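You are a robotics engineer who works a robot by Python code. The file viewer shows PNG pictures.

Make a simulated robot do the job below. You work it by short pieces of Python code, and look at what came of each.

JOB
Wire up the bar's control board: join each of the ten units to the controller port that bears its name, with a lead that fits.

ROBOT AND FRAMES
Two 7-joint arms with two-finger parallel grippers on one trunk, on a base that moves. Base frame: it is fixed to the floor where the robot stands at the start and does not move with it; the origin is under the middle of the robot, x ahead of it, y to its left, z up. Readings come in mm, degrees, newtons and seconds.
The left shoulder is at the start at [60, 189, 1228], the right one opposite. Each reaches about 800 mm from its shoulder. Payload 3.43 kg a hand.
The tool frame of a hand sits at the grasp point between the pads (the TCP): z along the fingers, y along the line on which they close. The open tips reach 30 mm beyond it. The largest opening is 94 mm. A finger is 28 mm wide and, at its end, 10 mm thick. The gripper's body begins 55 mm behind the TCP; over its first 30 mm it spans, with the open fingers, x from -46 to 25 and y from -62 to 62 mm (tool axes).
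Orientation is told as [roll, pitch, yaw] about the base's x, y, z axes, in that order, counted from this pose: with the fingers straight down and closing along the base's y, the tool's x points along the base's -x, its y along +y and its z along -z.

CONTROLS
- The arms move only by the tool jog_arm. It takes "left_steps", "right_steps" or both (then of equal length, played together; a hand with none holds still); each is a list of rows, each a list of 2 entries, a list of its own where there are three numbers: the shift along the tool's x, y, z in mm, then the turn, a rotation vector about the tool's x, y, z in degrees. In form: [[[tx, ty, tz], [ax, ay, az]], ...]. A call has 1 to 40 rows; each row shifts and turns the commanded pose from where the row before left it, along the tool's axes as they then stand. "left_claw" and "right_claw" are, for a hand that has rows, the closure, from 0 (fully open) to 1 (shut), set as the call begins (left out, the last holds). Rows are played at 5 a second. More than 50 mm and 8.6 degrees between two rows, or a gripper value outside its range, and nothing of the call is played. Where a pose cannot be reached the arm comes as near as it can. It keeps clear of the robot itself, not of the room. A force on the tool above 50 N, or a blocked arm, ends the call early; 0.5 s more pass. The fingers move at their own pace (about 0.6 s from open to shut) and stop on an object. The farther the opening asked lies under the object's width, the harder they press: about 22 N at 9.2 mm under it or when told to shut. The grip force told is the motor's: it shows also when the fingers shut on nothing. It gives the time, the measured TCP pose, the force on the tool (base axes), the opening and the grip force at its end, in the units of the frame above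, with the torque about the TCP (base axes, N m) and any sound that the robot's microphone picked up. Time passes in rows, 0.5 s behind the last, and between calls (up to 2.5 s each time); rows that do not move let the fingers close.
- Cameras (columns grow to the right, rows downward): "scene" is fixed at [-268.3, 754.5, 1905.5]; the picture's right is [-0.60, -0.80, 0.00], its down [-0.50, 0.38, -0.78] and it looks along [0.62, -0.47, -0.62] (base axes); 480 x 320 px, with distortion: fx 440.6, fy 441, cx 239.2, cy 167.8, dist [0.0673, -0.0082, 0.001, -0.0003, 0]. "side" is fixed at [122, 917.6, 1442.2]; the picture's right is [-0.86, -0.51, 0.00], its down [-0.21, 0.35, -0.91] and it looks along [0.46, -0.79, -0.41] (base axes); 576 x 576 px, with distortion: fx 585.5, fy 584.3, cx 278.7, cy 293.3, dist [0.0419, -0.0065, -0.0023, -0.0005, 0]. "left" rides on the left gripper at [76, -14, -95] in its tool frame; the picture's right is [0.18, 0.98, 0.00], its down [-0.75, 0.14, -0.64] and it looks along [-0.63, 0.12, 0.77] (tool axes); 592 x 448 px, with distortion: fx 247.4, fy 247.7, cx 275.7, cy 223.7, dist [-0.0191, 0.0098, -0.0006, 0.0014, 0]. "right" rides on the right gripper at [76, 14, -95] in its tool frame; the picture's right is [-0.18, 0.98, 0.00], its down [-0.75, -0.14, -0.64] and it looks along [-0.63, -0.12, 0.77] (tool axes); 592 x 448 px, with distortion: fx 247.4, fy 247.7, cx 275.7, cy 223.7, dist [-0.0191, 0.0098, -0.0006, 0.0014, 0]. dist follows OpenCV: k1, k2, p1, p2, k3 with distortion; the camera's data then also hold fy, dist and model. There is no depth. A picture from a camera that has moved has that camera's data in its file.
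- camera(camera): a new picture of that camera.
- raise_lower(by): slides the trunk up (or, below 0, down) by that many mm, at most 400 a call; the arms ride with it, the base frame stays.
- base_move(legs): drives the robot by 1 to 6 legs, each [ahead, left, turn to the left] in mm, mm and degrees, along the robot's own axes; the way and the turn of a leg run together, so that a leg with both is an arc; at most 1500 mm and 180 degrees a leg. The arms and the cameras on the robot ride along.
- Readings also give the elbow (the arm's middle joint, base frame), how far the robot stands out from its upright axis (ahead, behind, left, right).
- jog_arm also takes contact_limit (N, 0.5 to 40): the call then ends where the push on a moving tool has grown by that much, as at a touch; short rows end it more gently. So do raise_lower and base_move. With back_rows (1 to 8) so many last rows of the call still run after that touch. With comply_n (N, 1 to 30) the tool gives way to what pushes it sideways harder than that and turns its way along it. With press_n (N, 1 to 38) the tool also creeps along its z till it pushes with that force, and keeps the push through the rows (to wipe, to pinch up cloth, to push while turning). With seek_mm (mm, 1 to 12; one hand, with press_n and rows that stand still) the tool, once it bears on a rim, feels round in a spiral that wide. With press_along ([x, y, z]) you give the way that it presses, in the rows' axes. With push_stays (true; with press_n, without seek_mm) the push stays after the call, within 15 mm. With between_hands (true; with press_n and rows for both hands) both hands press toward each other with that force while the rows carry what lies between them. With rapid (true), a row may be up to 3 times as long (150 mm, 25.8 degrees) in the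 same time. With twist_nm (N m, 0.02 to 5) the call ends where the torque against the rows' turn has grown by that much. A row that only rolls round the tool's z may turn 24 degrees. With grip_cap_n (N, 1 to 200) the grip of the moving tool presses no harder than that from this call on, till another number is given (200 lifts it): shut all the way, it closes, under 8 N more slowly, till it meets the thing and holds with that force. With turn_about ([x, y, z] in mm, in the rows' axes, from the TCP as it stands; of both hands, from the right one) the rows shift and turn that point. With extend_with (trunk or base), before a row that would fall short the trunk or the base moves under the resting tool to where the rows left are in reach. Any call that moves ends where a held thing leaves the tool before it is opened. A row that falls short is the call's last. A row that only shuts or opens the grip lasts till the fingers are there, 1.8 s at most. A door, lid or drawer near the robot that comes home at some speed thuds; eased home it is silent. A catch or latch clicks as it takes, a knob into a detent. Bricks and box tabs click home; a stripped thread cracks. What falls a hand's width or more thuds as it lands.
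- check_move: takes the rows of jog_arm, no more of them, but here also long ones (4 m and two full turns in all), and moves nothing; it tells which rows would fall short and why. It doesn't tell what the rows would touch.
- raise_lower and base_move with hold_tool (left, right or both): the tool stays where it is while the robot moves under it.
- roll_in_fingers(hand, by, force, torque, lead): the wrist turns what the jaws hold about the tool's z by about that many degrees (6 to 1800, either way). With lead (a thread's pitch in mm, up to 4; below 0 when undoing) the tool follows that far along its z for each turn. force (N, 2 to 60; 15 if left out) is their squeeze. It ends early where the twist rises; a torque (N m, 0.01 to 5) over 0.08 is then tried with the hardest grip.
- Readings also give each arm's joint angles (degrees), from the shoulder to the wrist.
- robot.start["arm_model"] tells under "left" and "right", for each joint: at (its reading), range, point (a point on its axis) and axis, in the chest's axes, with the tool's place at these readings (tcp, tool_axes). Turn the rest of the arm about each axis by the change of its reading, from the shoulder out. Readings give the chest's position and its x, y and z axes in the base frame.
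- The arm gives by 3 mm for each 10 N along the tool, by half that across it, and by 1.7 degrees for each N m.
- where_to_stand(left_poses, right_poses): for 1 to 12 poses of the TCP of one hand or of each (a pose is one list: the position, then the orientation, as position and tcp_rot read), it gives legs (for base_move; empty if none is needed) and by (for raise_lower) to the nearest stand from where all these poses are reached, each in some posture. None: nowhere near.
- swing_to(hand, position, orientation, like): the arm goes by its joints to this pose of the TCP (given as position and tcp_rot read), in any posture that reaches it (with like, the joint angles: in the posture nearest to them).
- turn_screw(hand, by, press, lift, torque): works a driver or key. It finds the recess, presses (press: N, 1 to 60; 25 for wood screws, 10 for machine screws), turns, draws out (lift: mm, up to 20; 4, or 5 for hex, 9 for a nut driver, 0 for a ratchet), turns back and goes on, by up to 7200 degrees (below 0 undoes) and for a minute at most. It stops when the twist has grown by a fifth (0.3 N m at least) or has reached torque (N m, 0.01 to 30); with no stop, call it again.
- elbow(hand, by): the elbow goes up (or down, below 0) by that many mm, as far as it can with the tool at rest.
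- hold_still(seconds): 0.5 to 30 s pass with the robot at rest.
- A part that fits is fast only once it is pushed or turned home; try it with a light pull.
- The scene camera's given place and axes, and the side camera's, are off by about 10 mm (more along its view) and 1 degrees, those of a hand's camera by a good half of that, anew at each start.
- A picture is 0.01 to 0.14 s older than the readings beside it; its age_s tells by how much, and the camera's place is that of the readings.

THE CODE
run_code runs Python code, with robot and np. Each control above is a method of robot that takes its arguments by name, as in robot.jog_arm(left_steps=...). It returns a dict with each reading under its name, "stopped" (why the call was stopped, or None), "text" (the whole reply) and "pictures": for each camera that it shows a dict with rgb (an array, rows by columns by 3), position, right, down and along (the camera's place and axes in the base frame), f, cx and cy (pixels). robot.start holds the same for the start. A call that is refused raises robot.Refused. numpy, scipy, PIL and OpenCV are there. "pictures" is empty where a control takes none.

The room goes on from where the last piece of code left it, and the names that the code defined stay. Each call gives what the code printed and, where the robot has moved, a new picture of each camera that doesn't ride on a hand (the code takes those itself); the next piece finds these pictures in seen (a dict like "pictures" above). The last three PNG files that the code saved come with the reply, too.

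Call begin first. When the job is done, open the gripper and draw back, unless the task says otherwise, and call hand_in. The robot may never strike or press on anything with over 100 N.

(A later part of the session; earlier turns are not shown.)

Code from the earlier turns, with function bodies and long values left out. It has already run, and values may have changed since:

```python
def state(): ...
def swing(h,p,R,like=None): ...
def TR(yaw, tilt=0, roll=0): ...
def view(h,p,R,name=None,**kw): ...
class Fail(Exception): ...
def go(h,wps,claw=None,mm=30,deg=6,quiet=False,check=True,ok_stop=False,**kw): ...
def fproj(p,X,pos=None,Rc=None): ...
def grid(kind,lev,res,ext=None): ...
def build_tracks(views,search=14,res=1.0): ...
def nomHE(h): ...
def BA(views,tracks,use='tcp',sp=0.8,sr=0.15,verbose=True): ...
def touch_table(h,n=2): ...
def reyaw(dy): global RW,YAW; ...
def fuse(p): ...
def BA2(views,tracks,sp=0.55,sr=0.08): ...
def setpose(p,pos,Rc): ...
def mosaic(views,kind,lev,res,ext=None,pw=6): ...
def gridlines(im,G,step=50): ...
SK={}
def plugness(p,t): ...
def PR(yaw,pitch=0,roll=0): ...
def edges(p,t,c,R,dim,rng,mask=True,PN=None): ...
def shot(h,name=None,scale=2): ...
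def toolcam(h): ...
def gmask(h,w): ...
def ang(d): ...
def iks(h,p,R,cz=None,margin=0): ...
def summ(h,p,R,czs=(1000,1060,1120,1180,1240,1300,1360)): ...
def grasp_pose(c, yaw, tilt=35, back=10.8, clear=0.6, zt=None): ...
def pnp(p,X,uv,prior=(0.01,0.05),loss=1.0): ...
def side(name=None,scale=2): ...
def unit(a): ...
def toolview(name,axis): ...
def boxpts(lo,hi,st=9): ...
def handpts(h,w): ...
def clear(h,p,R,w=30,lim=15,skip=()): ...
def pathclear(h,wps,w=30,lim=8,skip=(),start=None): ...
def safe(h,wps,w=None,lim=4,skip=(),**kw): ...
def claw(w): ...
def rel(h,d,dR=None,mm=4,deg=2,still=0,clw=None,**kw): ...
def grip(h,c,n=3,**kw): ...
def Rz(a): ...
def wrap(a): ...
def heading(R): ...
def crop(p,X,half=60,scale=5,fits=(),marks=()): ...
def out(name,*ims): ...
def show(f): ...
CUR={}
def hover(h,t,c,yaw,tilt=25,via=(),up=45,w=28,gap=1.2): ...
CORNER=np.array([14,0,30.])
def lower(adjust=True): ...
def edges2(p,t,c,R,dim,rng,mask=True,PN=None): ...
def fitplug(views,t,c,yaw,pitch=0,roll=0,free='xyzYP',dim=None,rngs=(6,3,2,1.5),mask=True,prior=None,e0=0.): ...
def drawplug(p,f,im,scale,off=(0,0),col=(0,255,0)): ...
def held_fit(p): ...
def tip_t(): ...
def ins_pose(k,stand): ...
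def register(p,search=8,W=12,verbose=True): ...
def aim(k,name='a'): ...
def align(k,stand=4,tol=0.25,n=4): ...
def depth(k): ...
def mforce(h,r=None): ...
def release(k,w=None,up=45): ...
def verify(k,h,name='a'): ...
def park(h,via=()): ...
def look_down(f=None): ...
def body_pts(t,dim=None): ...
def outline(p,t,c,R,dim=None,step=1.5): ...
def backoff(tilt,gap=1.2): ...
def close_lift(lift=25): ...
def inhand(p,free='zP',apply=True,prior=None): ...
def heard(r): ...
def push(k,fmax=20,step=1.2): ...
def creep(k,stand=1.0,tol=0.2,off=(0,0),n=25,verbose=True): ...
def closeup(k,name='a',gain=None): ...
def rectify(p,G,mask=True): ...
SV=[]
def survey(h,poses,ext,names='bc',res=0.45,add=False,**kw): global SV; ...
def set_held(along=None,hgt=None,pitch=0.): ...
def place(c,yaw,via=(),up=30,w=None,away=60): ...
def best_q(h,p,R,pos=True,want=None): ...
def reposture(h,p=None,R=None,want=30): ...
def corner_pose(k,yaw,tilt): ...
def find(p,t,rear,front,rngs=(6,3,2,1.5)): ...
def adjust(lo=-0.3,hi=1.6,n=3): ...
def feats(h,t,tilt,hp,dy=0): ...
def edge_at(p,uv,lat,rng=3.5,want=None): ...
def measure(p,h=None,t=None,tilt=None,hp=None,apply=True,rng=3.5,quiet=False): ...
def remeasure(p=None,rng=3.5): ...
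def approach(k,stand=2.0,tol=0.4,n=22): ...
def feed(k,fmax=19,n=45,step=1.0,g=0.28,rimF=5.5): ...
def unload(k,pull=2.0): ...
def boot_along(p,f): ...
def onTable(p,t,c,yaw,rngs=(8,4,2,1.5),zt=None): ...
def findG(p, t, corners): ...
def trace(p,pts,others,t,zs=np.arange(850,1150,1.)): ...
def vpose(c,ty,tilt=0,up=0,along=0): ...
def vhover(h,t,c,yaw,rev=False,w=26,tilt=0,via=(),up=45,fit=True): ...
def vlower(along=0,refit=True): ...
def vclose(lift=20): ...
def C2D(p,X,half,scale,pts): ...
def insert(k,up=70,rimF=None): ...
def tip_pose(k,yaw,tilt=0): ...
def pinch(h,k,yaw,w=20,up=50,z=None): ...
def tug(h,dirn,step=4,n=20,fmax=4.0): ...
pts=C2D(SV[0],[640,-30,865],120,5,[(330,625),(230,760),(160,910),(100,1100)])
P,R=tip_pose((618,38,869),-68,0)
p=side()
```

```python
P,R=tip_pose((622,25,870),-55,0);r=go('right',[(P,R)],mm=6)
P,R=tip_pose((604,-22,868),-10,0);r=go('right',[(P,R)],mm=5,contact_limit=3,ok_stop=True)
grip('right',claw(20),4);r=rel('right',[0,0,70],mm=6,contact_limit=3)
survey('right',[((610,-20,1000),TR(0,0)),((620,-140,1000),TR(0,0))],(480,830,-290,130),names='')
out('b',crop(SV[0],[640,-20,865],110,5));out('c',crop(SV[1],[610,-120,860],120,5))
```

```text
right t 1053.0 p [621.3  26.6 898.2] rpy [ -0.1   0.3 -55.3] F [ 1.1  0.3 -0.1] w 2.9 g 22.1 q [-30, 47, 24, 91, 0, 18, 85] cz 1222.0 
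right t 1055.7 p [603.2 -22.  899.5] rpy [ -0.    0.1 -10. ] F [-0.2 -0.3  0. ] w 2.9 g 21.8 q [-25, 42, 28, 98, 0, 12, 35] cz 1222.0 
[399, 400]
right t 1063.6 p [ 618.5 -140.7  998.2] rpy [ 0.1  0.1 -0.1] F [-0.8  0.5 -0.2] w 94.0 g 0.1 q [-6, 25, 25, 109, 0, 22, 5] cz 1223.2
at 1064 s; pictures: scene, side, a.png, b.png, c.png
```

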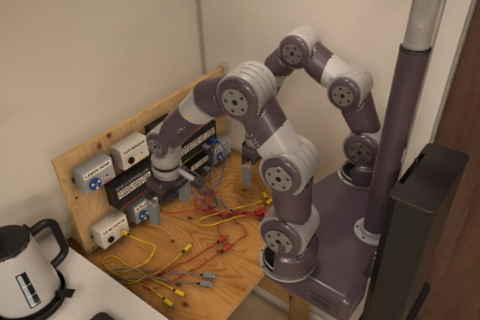

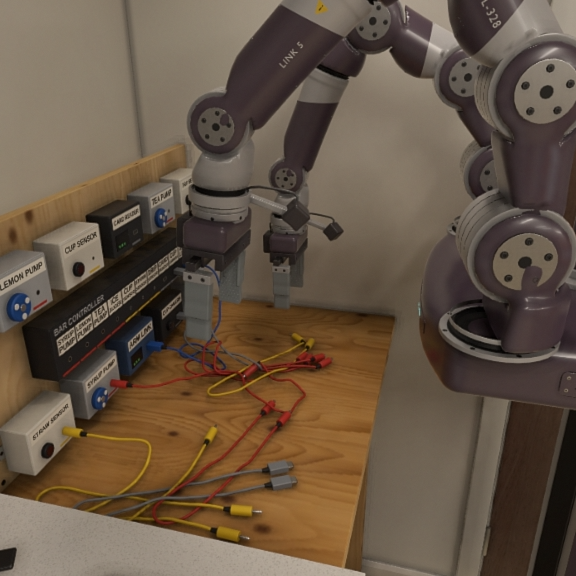

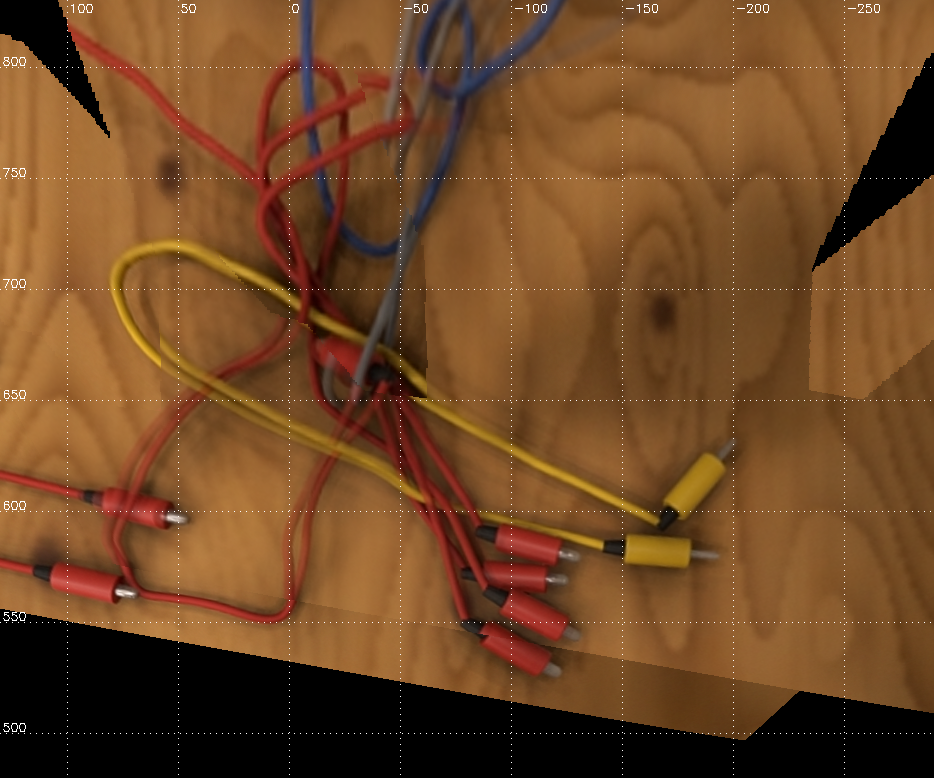

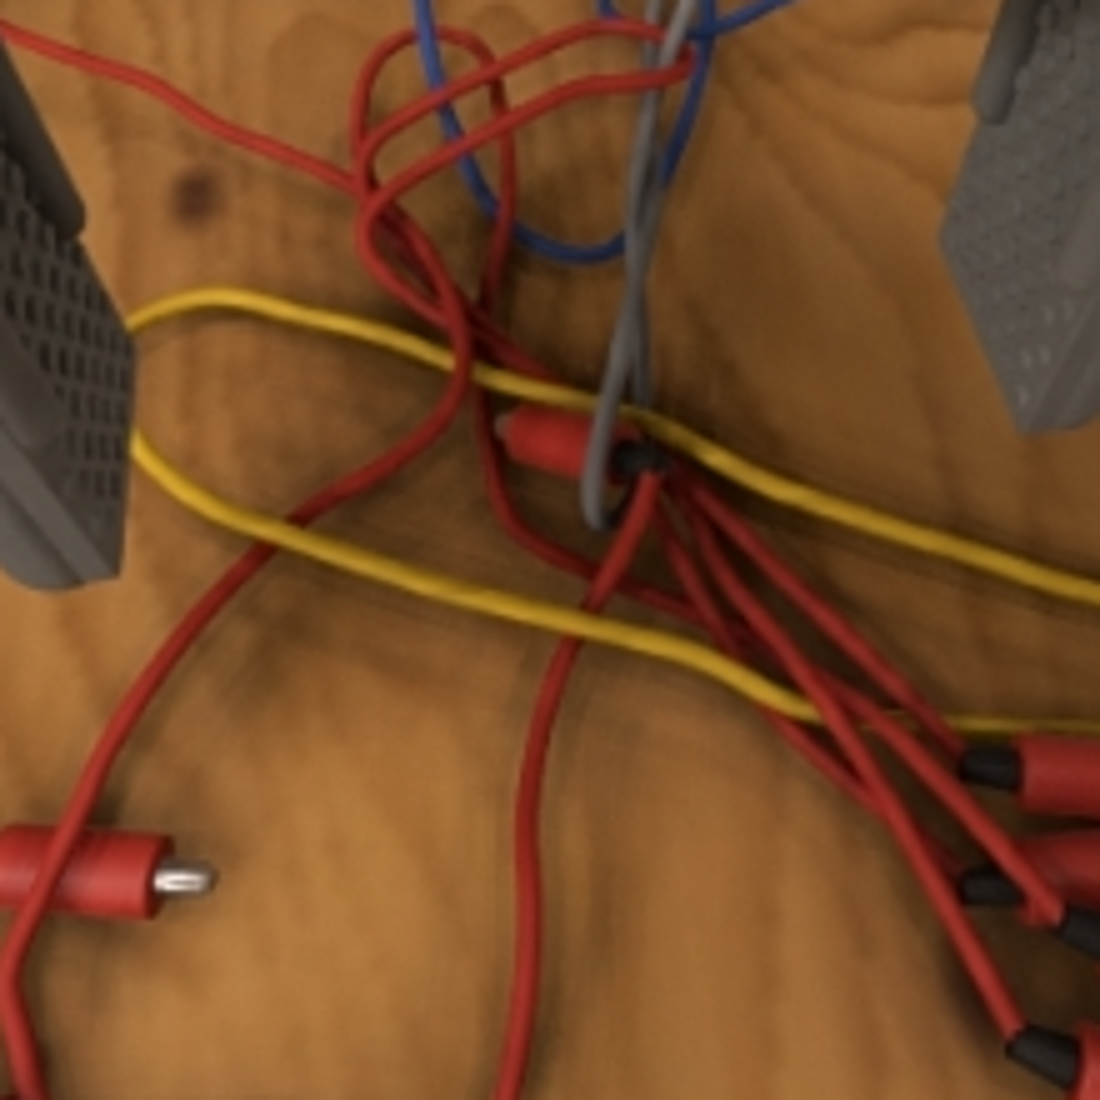

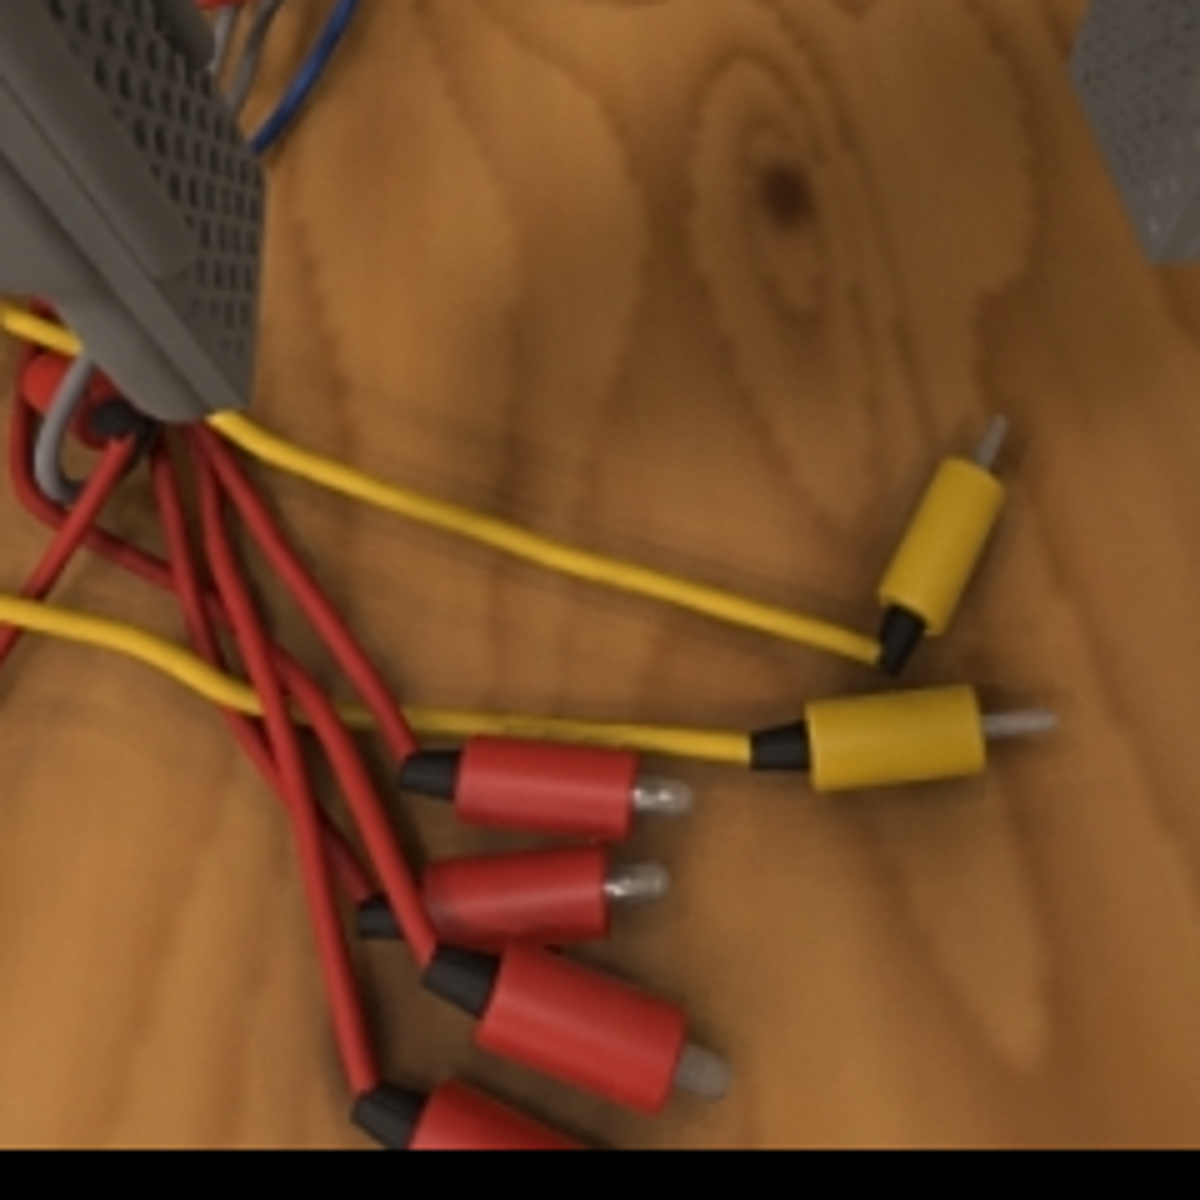

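```python
pts=C2D(SV[0],[640,-20,865],110,5,[(645,490),(620,560),(565,660),(540,730),(525,820),(528,950)])
trace(SV[0],[tuple(np.round(q,1)) for q in pts],[SV[1]],'R',zs=np.arange(850,930,1.))
pts=C2D(SV[0],[640,-20,865],110,5,[(450,592),(580,625),(700,662)])
trace(SV[0],[tuple(np.round(q,1)) for q in pts],[SV[1]],'Y',zs=np.arange(850,930,1.))
safe('right',[((635,-25,960),TR(-20,0))],claw=0,quiet=True);state();p=shot('right');out('a',crop(p,[650,-30,870],70,8))
pts=C2D(SV[0],[640,-20,865],110,5,[(565,660),(540,730),(525,820),(528,950)])
trace(SV[0],[tuple(np.round(q,1)) for q in pts],[SV[1],p],'R',zs=np.arange(850,930,1.))
```

```text
(np.float64(645.7), np.float64(563.7)) [652. -41. 859.] 0.9
(np.float64(635.7), np.float64(591.7)) [635. -32. 867.] 1.0
(np.float64(613.7), np.float64(631.7)) [620. -19. 861.] 0.8
(np.float64(603.7), np.float64(659.7)) [609. -13. 861.] 0.9
(np.float64(597.7), np.float64(695.7)) [594.  -8. 865.] 1.0
(np.float64(598.9), np.float64(747.7)) [575.  -6. 864.] 1.0
(np.float64(567.7), np.float64(604.5)) [634.   0. 868.] 0.6
(np.float64(619.7), np.float64(617.7)) [624. -23. 866.] 0.4
(np.float64(667.7), np.float64(632.5)) [617. -44. 858.] 0.5
(np.float64(613.7), np.float64(631.7)) [620. -19. 861.] 1.5
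(np.float64(603.7), np.float64(659.7)) [609. -13. 861.] 1.9
(np.float64(597.7), np.float64(695.7)) [594.  -8. 865.] 2.0
(np.float64(598.9), np.float64(747.7)) [575.  -6. 864.] 1.8
at 1066 s; pictures: scene, side, a.png
```

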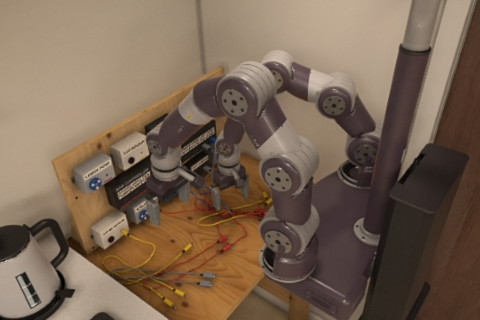

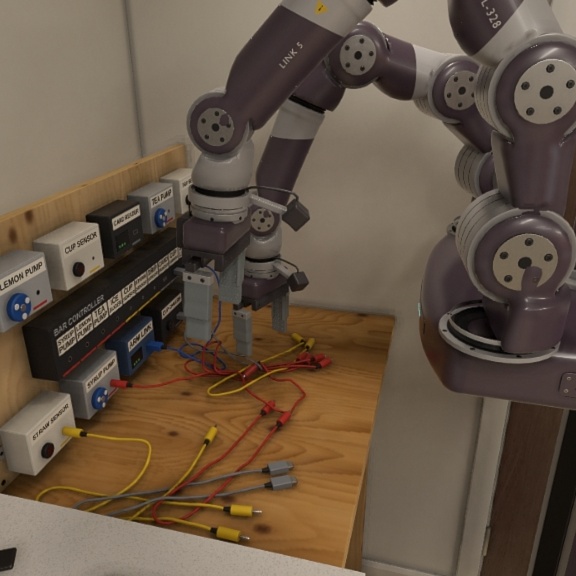

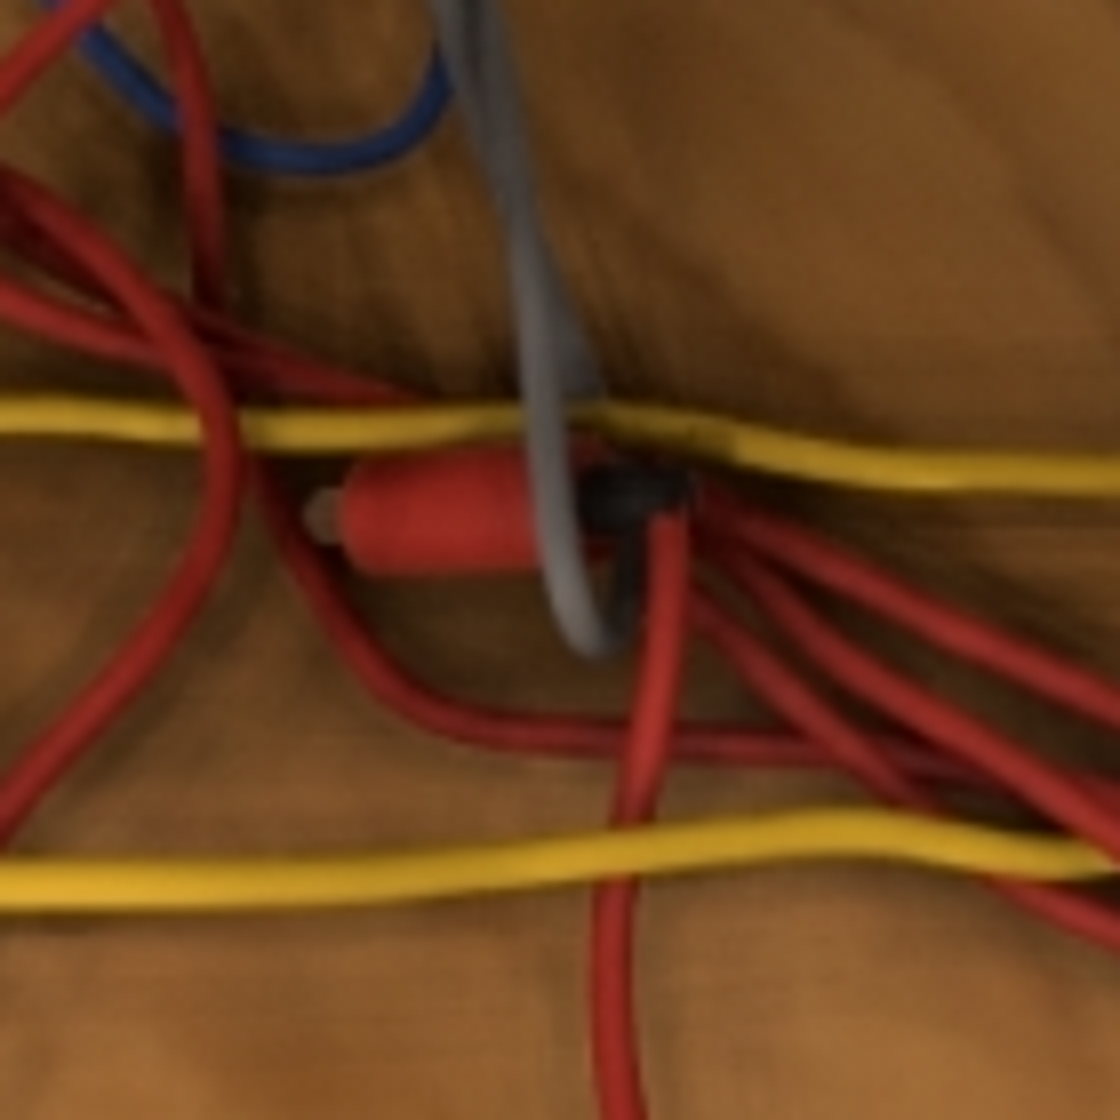

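```python
safe('right',[((600,-10,960),TR(-12,0))],claw=claw(20),quiet=True)
pinch('right',(595,-8.5),-12,w=20,up=40,z=856)
P,R=tip_pose((603,-45,900),10,-5);r=go('right',[(P,R)],mm=4,contact_limit=3,ok_stop=True)
P,R=tip_pose((612,-85,935),35,-8);r=go('right',[(P,R)],mm=4,contact_limit=3,ok_stop=True);print(mforce('right').round(1))
safe('left',[((660,85,985),TR(-105,22))],claw=0);state();p=shot('left','a');out('b',crop(p,[640,-55,890],60,9))
```

```text
right t 1070.8 p [596.  -10.5 886.2] rpy [  0.2   0.2 -12. ] F [-0.4  0.1  0.3] w 19.6 g 0.0 q [-27, 44, 29, 97, 2, 10, 37] cz 1222.5 
right t 1072.3 p [596.2 -10.4 886.4] rpy [ -0.1   0.  -11.7] F [ 0.7 -0.3 -0.1] w 3.2 g 21.8 q [-27, 44, 29, 97, 0, 11, 39] cz 1222.5 
right t 1075.8 p [604.9 -44.7 931.5] rpy [-0.2  4.9  9.5] F [ 0.2 -0.9 -0.2] w 3.2 g 22.2 q [-21, 38, 26, 99, 2, 21, 9] cz 1222.5 
right t 1078.9 p [617.2 -81.6 962.9] rpy [ 0.3  8.  35.3] F [-0.1 -0.5 -0.1] w 3.2 g 22.2 q [-16, 35, 24, 100, -5, 29, -15] cz 1222.5 
[-0.1 -0.5 -0.1]
left t 1083.5 p [660.9  85.9 986.1] rpy [  -0.1  -22.2 -105.1] F [ 0.3 -0.3  0.6] w 94.2 g 0.0 q [-6, 29, 38, 84, 36, 39, -129] cz 1222.5
at 1084 s; pictures: scene, side, a.png, b.png
```

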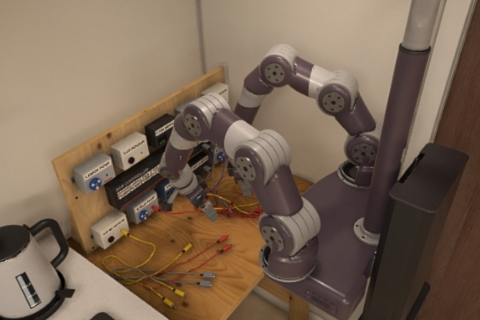

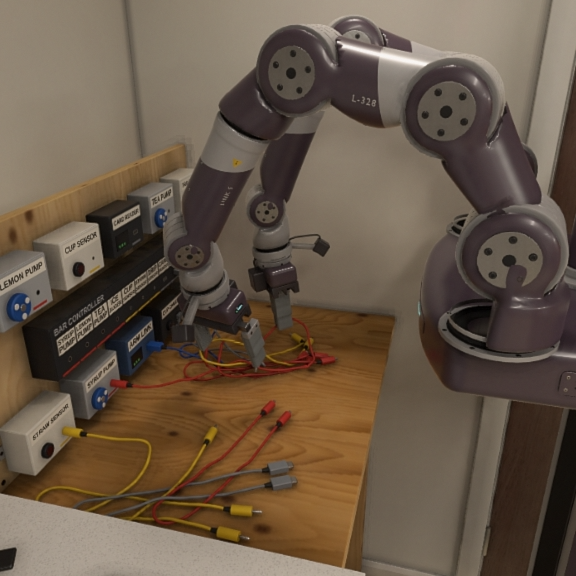

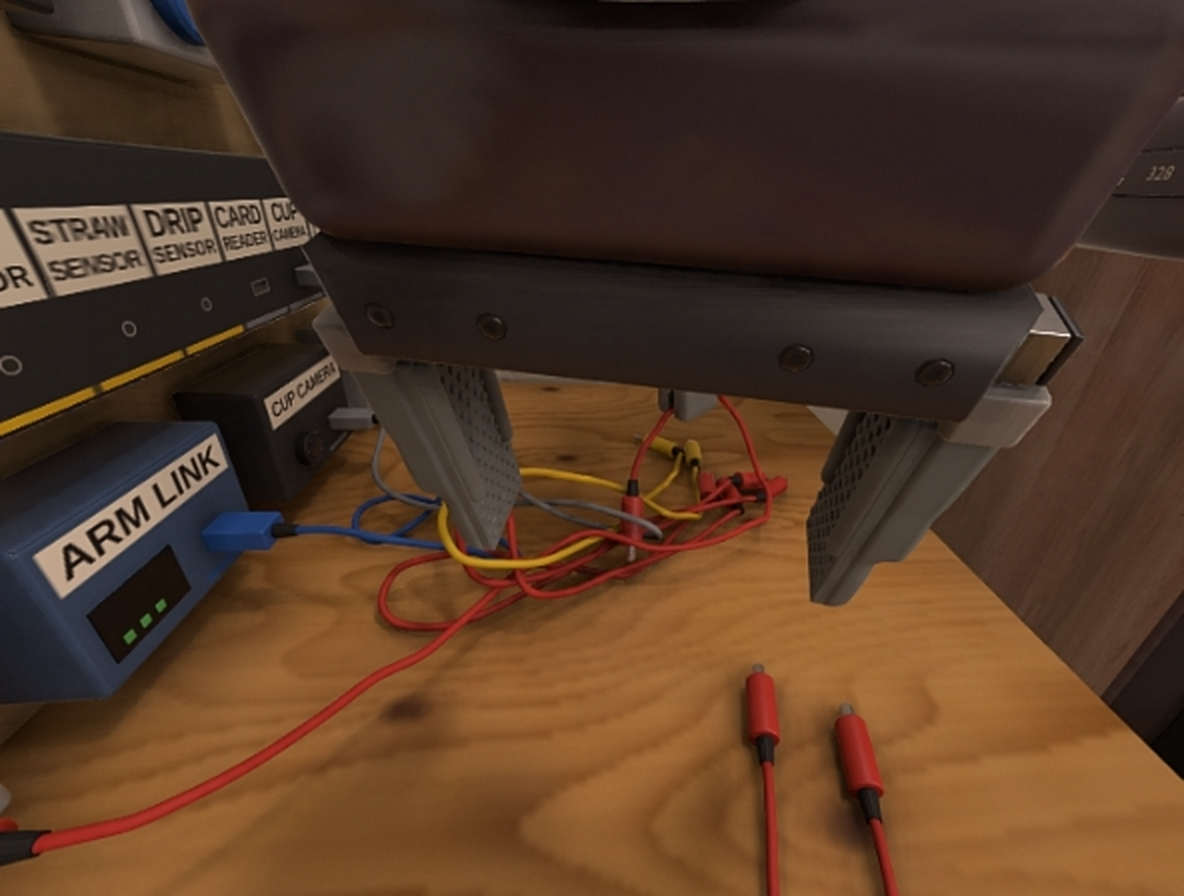

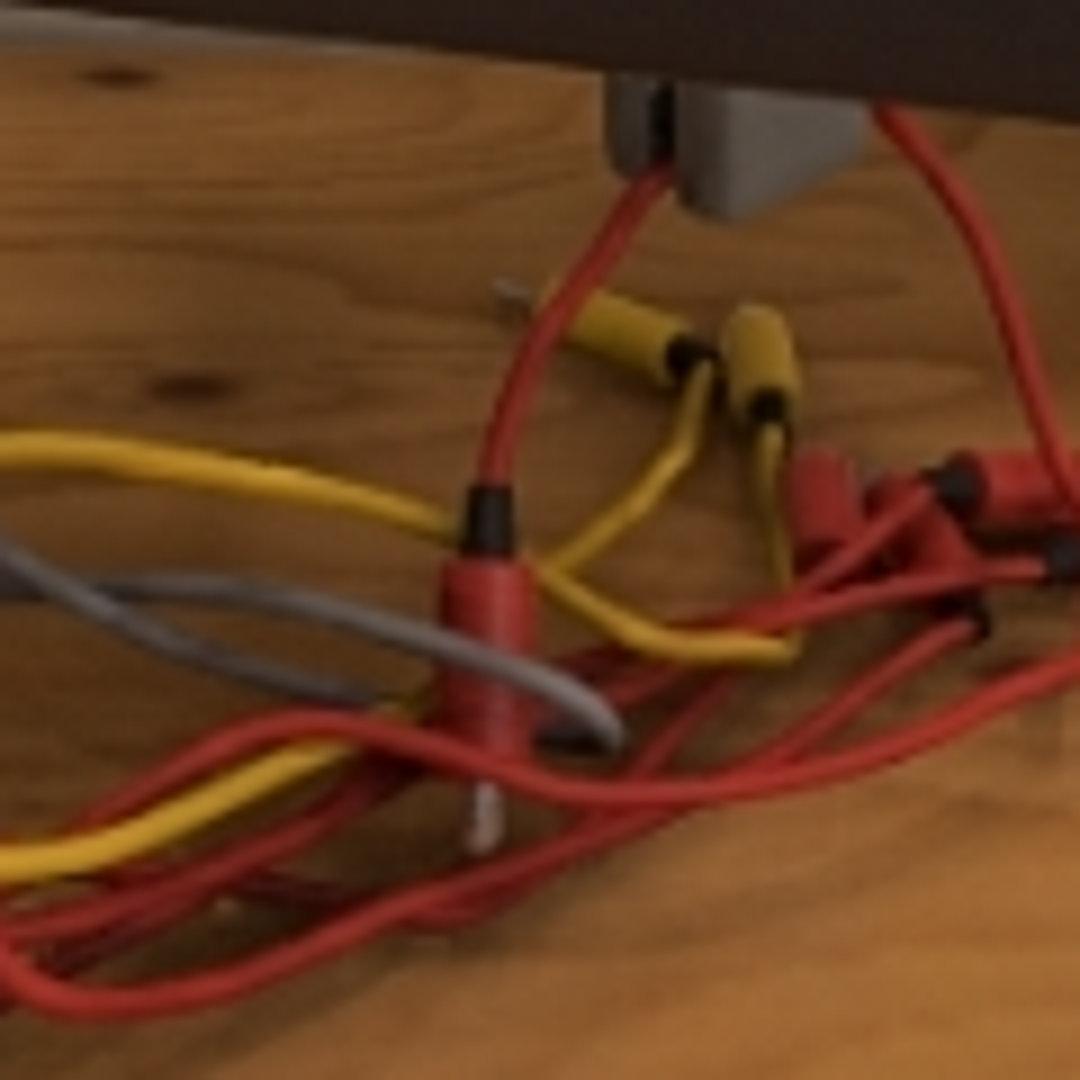

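```python
r=rel('right',[0,0,40],mm=4,contact_limit=3);state();p=shot('left');out('a',crop(p,[640,-55,910],70,6))
park('left',via=[((680,170,1060),TR(-60,10))])
safe('left',[((560,290,1150),TR(0,5))],quiet=True)
P,R=tip_pose((610,0,985),45,-5);r=go('right',[(P,R)],mm=5,contact_limit=3)
P,R=tip_pose((700,105,965),55,0);r=go('right',[(P,R)],mm=5,contact_limit=3);state();shot('right','b');p=side();out('c',crop(p,[690,60,880],110,5))
```

```text
left t 1092.5 p [ 610.5  249.9 1141.9] rpy [ 0.1 -5.2  0.3] F [ 0.5 -1.1 -0.3] w 94.2 g 0.0 q [8, 0, 24, 111, 1, 40, -8] cz 1222.6 
right t 1097.9 p [ 615.2   -0.9 1014.9] rpy [ 0.   5.1 45.1] F [-0.5  0.4  0.3] w 3.2 g 21.7 q [-28, 31, 20, 99, -2, 35, -15] cz 1227.1 
right t 1104.2 p [699.3 107.2 995.6] rpy [-0.3  0.  55. ] F [-0.6  0.3 -0.6] w 3.2 g 22.1 q [-34, 52, 11, 70, 0, 46, -21] cz 1227.2
at 1105 s; pictures: scene, side, a.png, b.png, c.png
```

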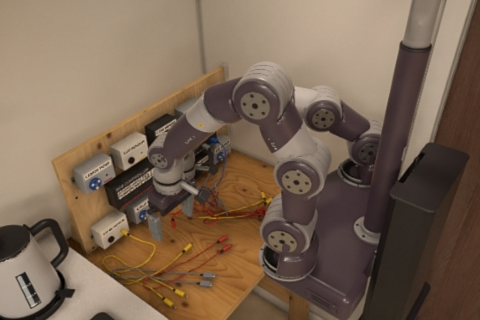

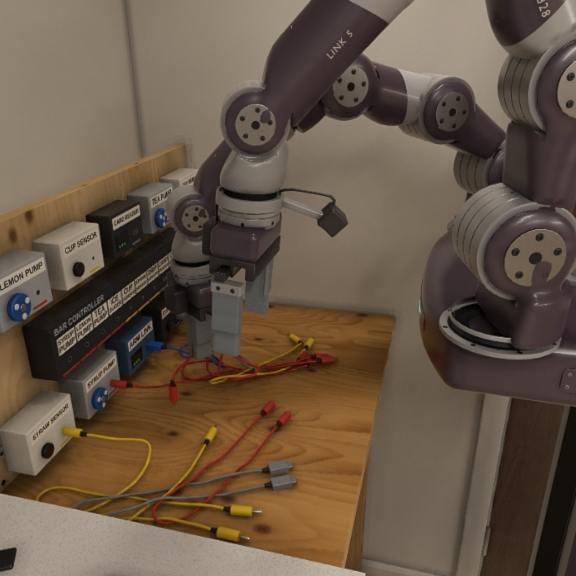

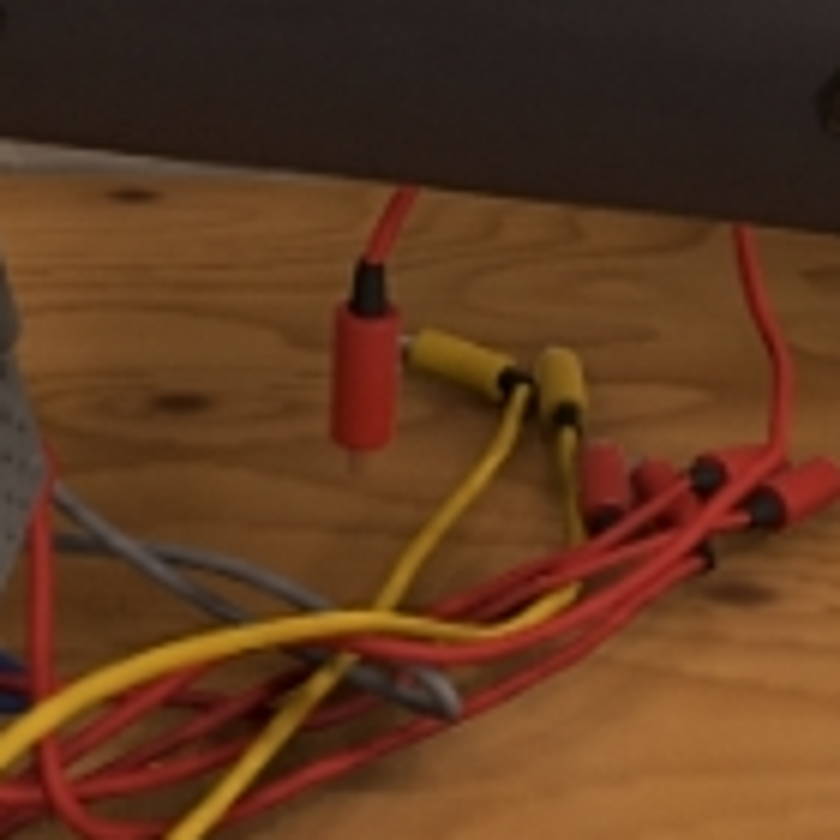

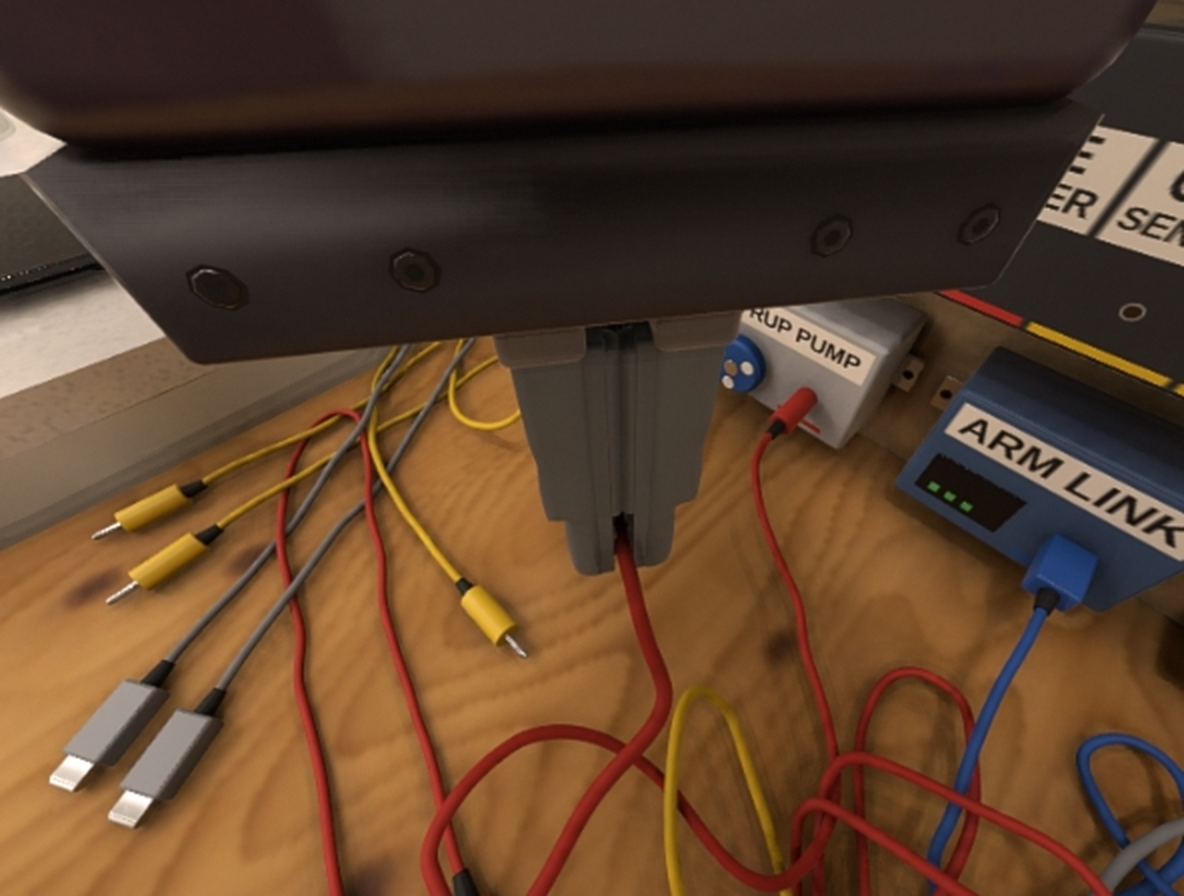

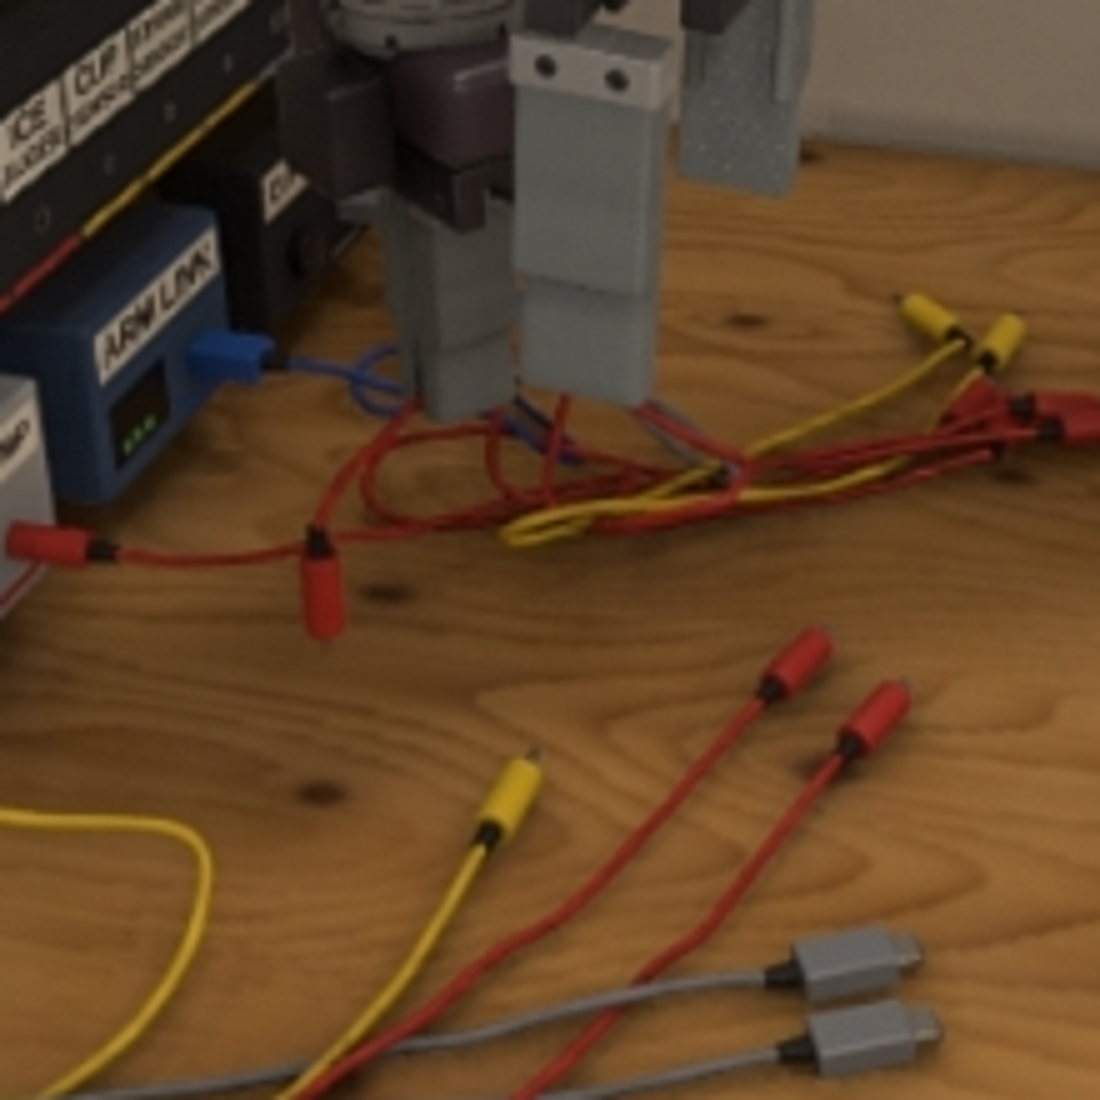

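```python
W=[tip_pose(k,55,t) for k,t in(((712,125,945),0),((706,116,920),0),((694,98,885),0),((686,86,857),0))]
r=go('right',W,mm=5,contact_limit=3,ok_stop=True);grip('right',claw(20),4);r=rel('right',[0,0,60],mm=6,contact_limit=3)
safe('right',[((700,110,985),TR(45,0))],claw=0);state();p=shot('right','b')
```

```text
right t 1111.0 p [686.4  86.  886. ] rpy [-0.  -0.4 55. ] F [-0.1 -0.5  0.8] w 3.2 g 22.2 q [-32, 62, 16, 68, 0, 33, -23] cz 1227.2 
right t 1116.2 p [700.  109.1 983.8] rpy [ 0.1  0.  44.6] F [-0.2  0.3 -0.5] w 93.8 g 0.1 q [-34, 53, 11, 69, 0, 46, -11] cz 1219.8
at 1117 s; pictures: scene, side, b.png
```

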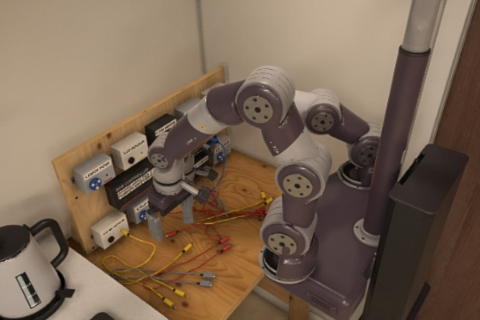

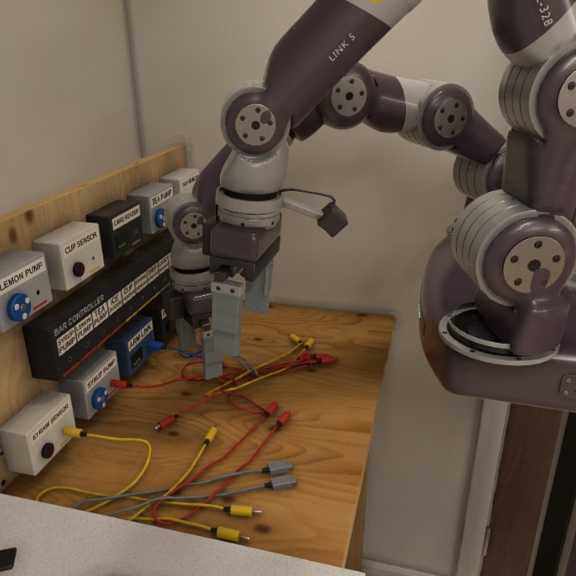

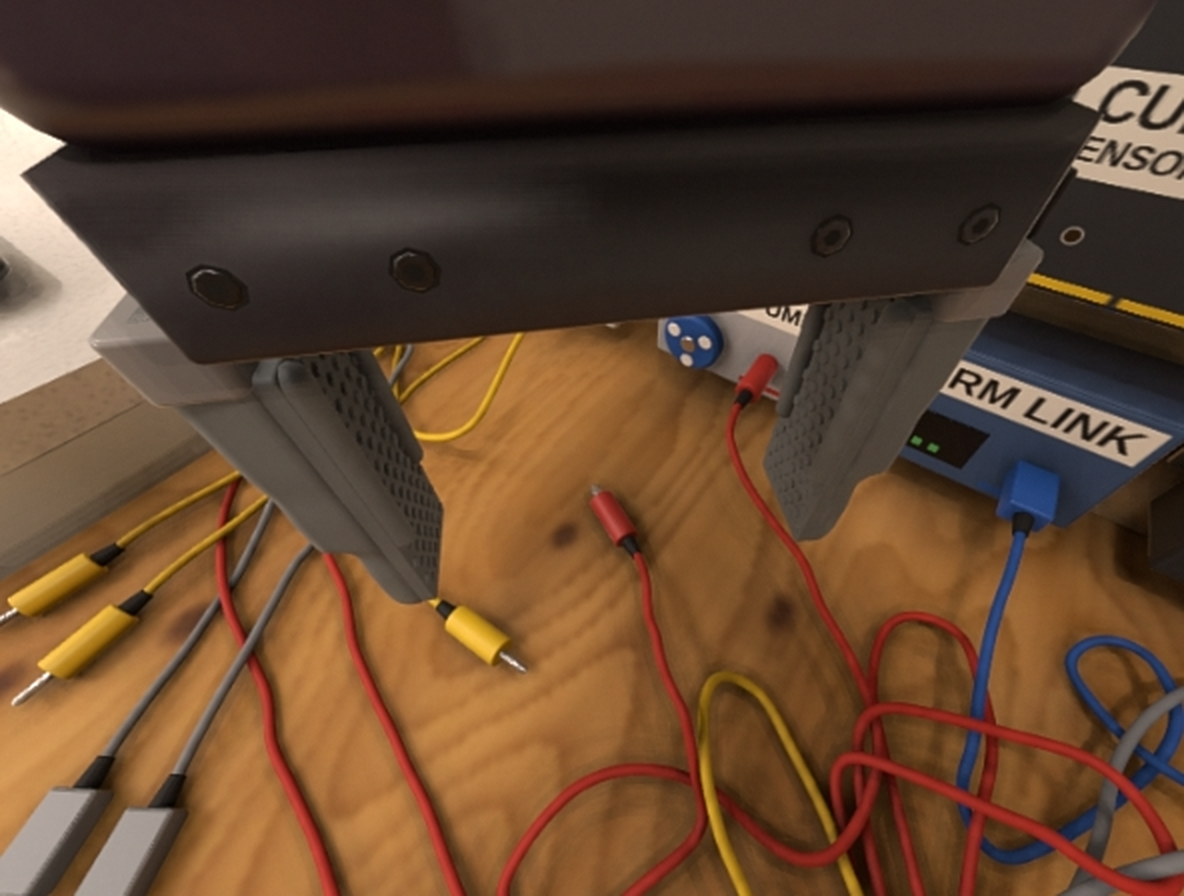

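```python
f=find(p,'R',(625,536),(601,498))
def feas(t,c,yaw,k,tilt=25,hs=('right','left'),czs=(1100,1160,1220,1280)):
    for h in hs:
        gp,gR=grasp_pose(c,yaw,tilt,backoff(tilt),0);print(h,'grasp',summ(h,gp,gR,czs),clear(h,gp+[0,0,1],gR,24)[1:])
        R=TR(0,tilt);P=SK[k]-[14+backoff(tilt),0,6]-R@CORNER;print(h,k,summ(h,P,R,czs),clear(h,P,R,22))
feas('R',f['c'],f['yaw'],'c0')
```

```text
guess [748.4 148.4 856.2] 64 c [748.1 147.8 856.2] yaw 65.4 pitch 0.0 rms 0.26 n [(406, 0.67)]
right grasp  | 1100: q6 25..45 q5 26 q7 -56 | 1160: q6 21..40 q5 30 q7 -61 | 1220: q6 19..34 q5 34 q7 -66 | 1280: q6 17..32 q5 39 q7 -71 []
right c0  | 1100: - | 1160: - | 1220: - | 1280: - [(1.4, 'finger', 'ctrl'), (10.4, 'block', 'ut0'), (11.7, 'block', 'ut1')]
left grasp  | 1100: q6 39..51 q5 -36 q7 111 | 1160: q6 35..51 q5 -38 q7 114 | 1220: q6 33..51 q5 -39 q7 115 | 1280: q6 31..47 q5 -42 q7 118 []
left c0  | 1100: q6 31..51 q5 0 q7 -1 | 1160: q6 22..48 q5 0 q7 -1 | 1220: q6 15..40 q5 0 q7 -1 | 1280: q6 7..33 q5 1 q7 -1 [(1.4, 'finger', 'ctrl'), (10.4, 'block', 'ut0'), (11.7, 'block', 'ut1')]
at 1117 s; pictures: none, as the robot has not moved
```

```python
park('right',via=[((660,20,1060),TR(20,0))])
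CUR['name']='RB2'
f=hover('left','R',f['c'],f['yaw'],25,via=[((680,170,1030),TR(40,10))],w=24,up=45);lower()
```

```text
right t 1119.8 p [ 613.5 -172.  1139.2] rpy [-0.2 -4.6  0.2] F [-0.8 -0.3  0. ] w 93.8 g 0.2 q [0, 4, 18, 113, 0, 40, 0] cz 1220.9 
clear [(1.1, 'finger', 'table')]
left t 1123.7 p [741.  136.5 928.1] rpy [ -0.1 -24.7  64.9] F [0.6 0.3 0.2] w 24.2 g 0.0 q [-19, 44, 36, 67, -43, 38, 120] cz 1220.7 
c [749.8 149.1 856.2] yaw 65.4 pitch 0.0 rms 0.50 n [(407, 0.52)]
16 up c [749.9 149.1 856.2] yaw 65.8 pitch 0.0 rms 0.47 n [(408, 0.67)]
left t 1130.0 p [745.5 139.1 883.1] rpy [  0.1 -24.9  65.5] F [-0.7  0.1  0.4] w 24.2 g 0.1 q [-18, 53, 36, 61, -45, 37, 122] cz 1220.7 STOP: stopped in row 8 (left hand): the force on the tool changed by as much as was asked; the commanded pose now lies on the row's line, as far along as the tool got
corner z -0.0
c [749.1 148.7 857.1] yaw 63.3 pitch 0.0 rms 0.57 n [(409, 0.59)]
plug middle from corner: along 9.3 (want 12.8) side 1.1 up 7.0 yaw diff -2.2
at 1130 s; pictures: scene, side, b.png, a.png
```

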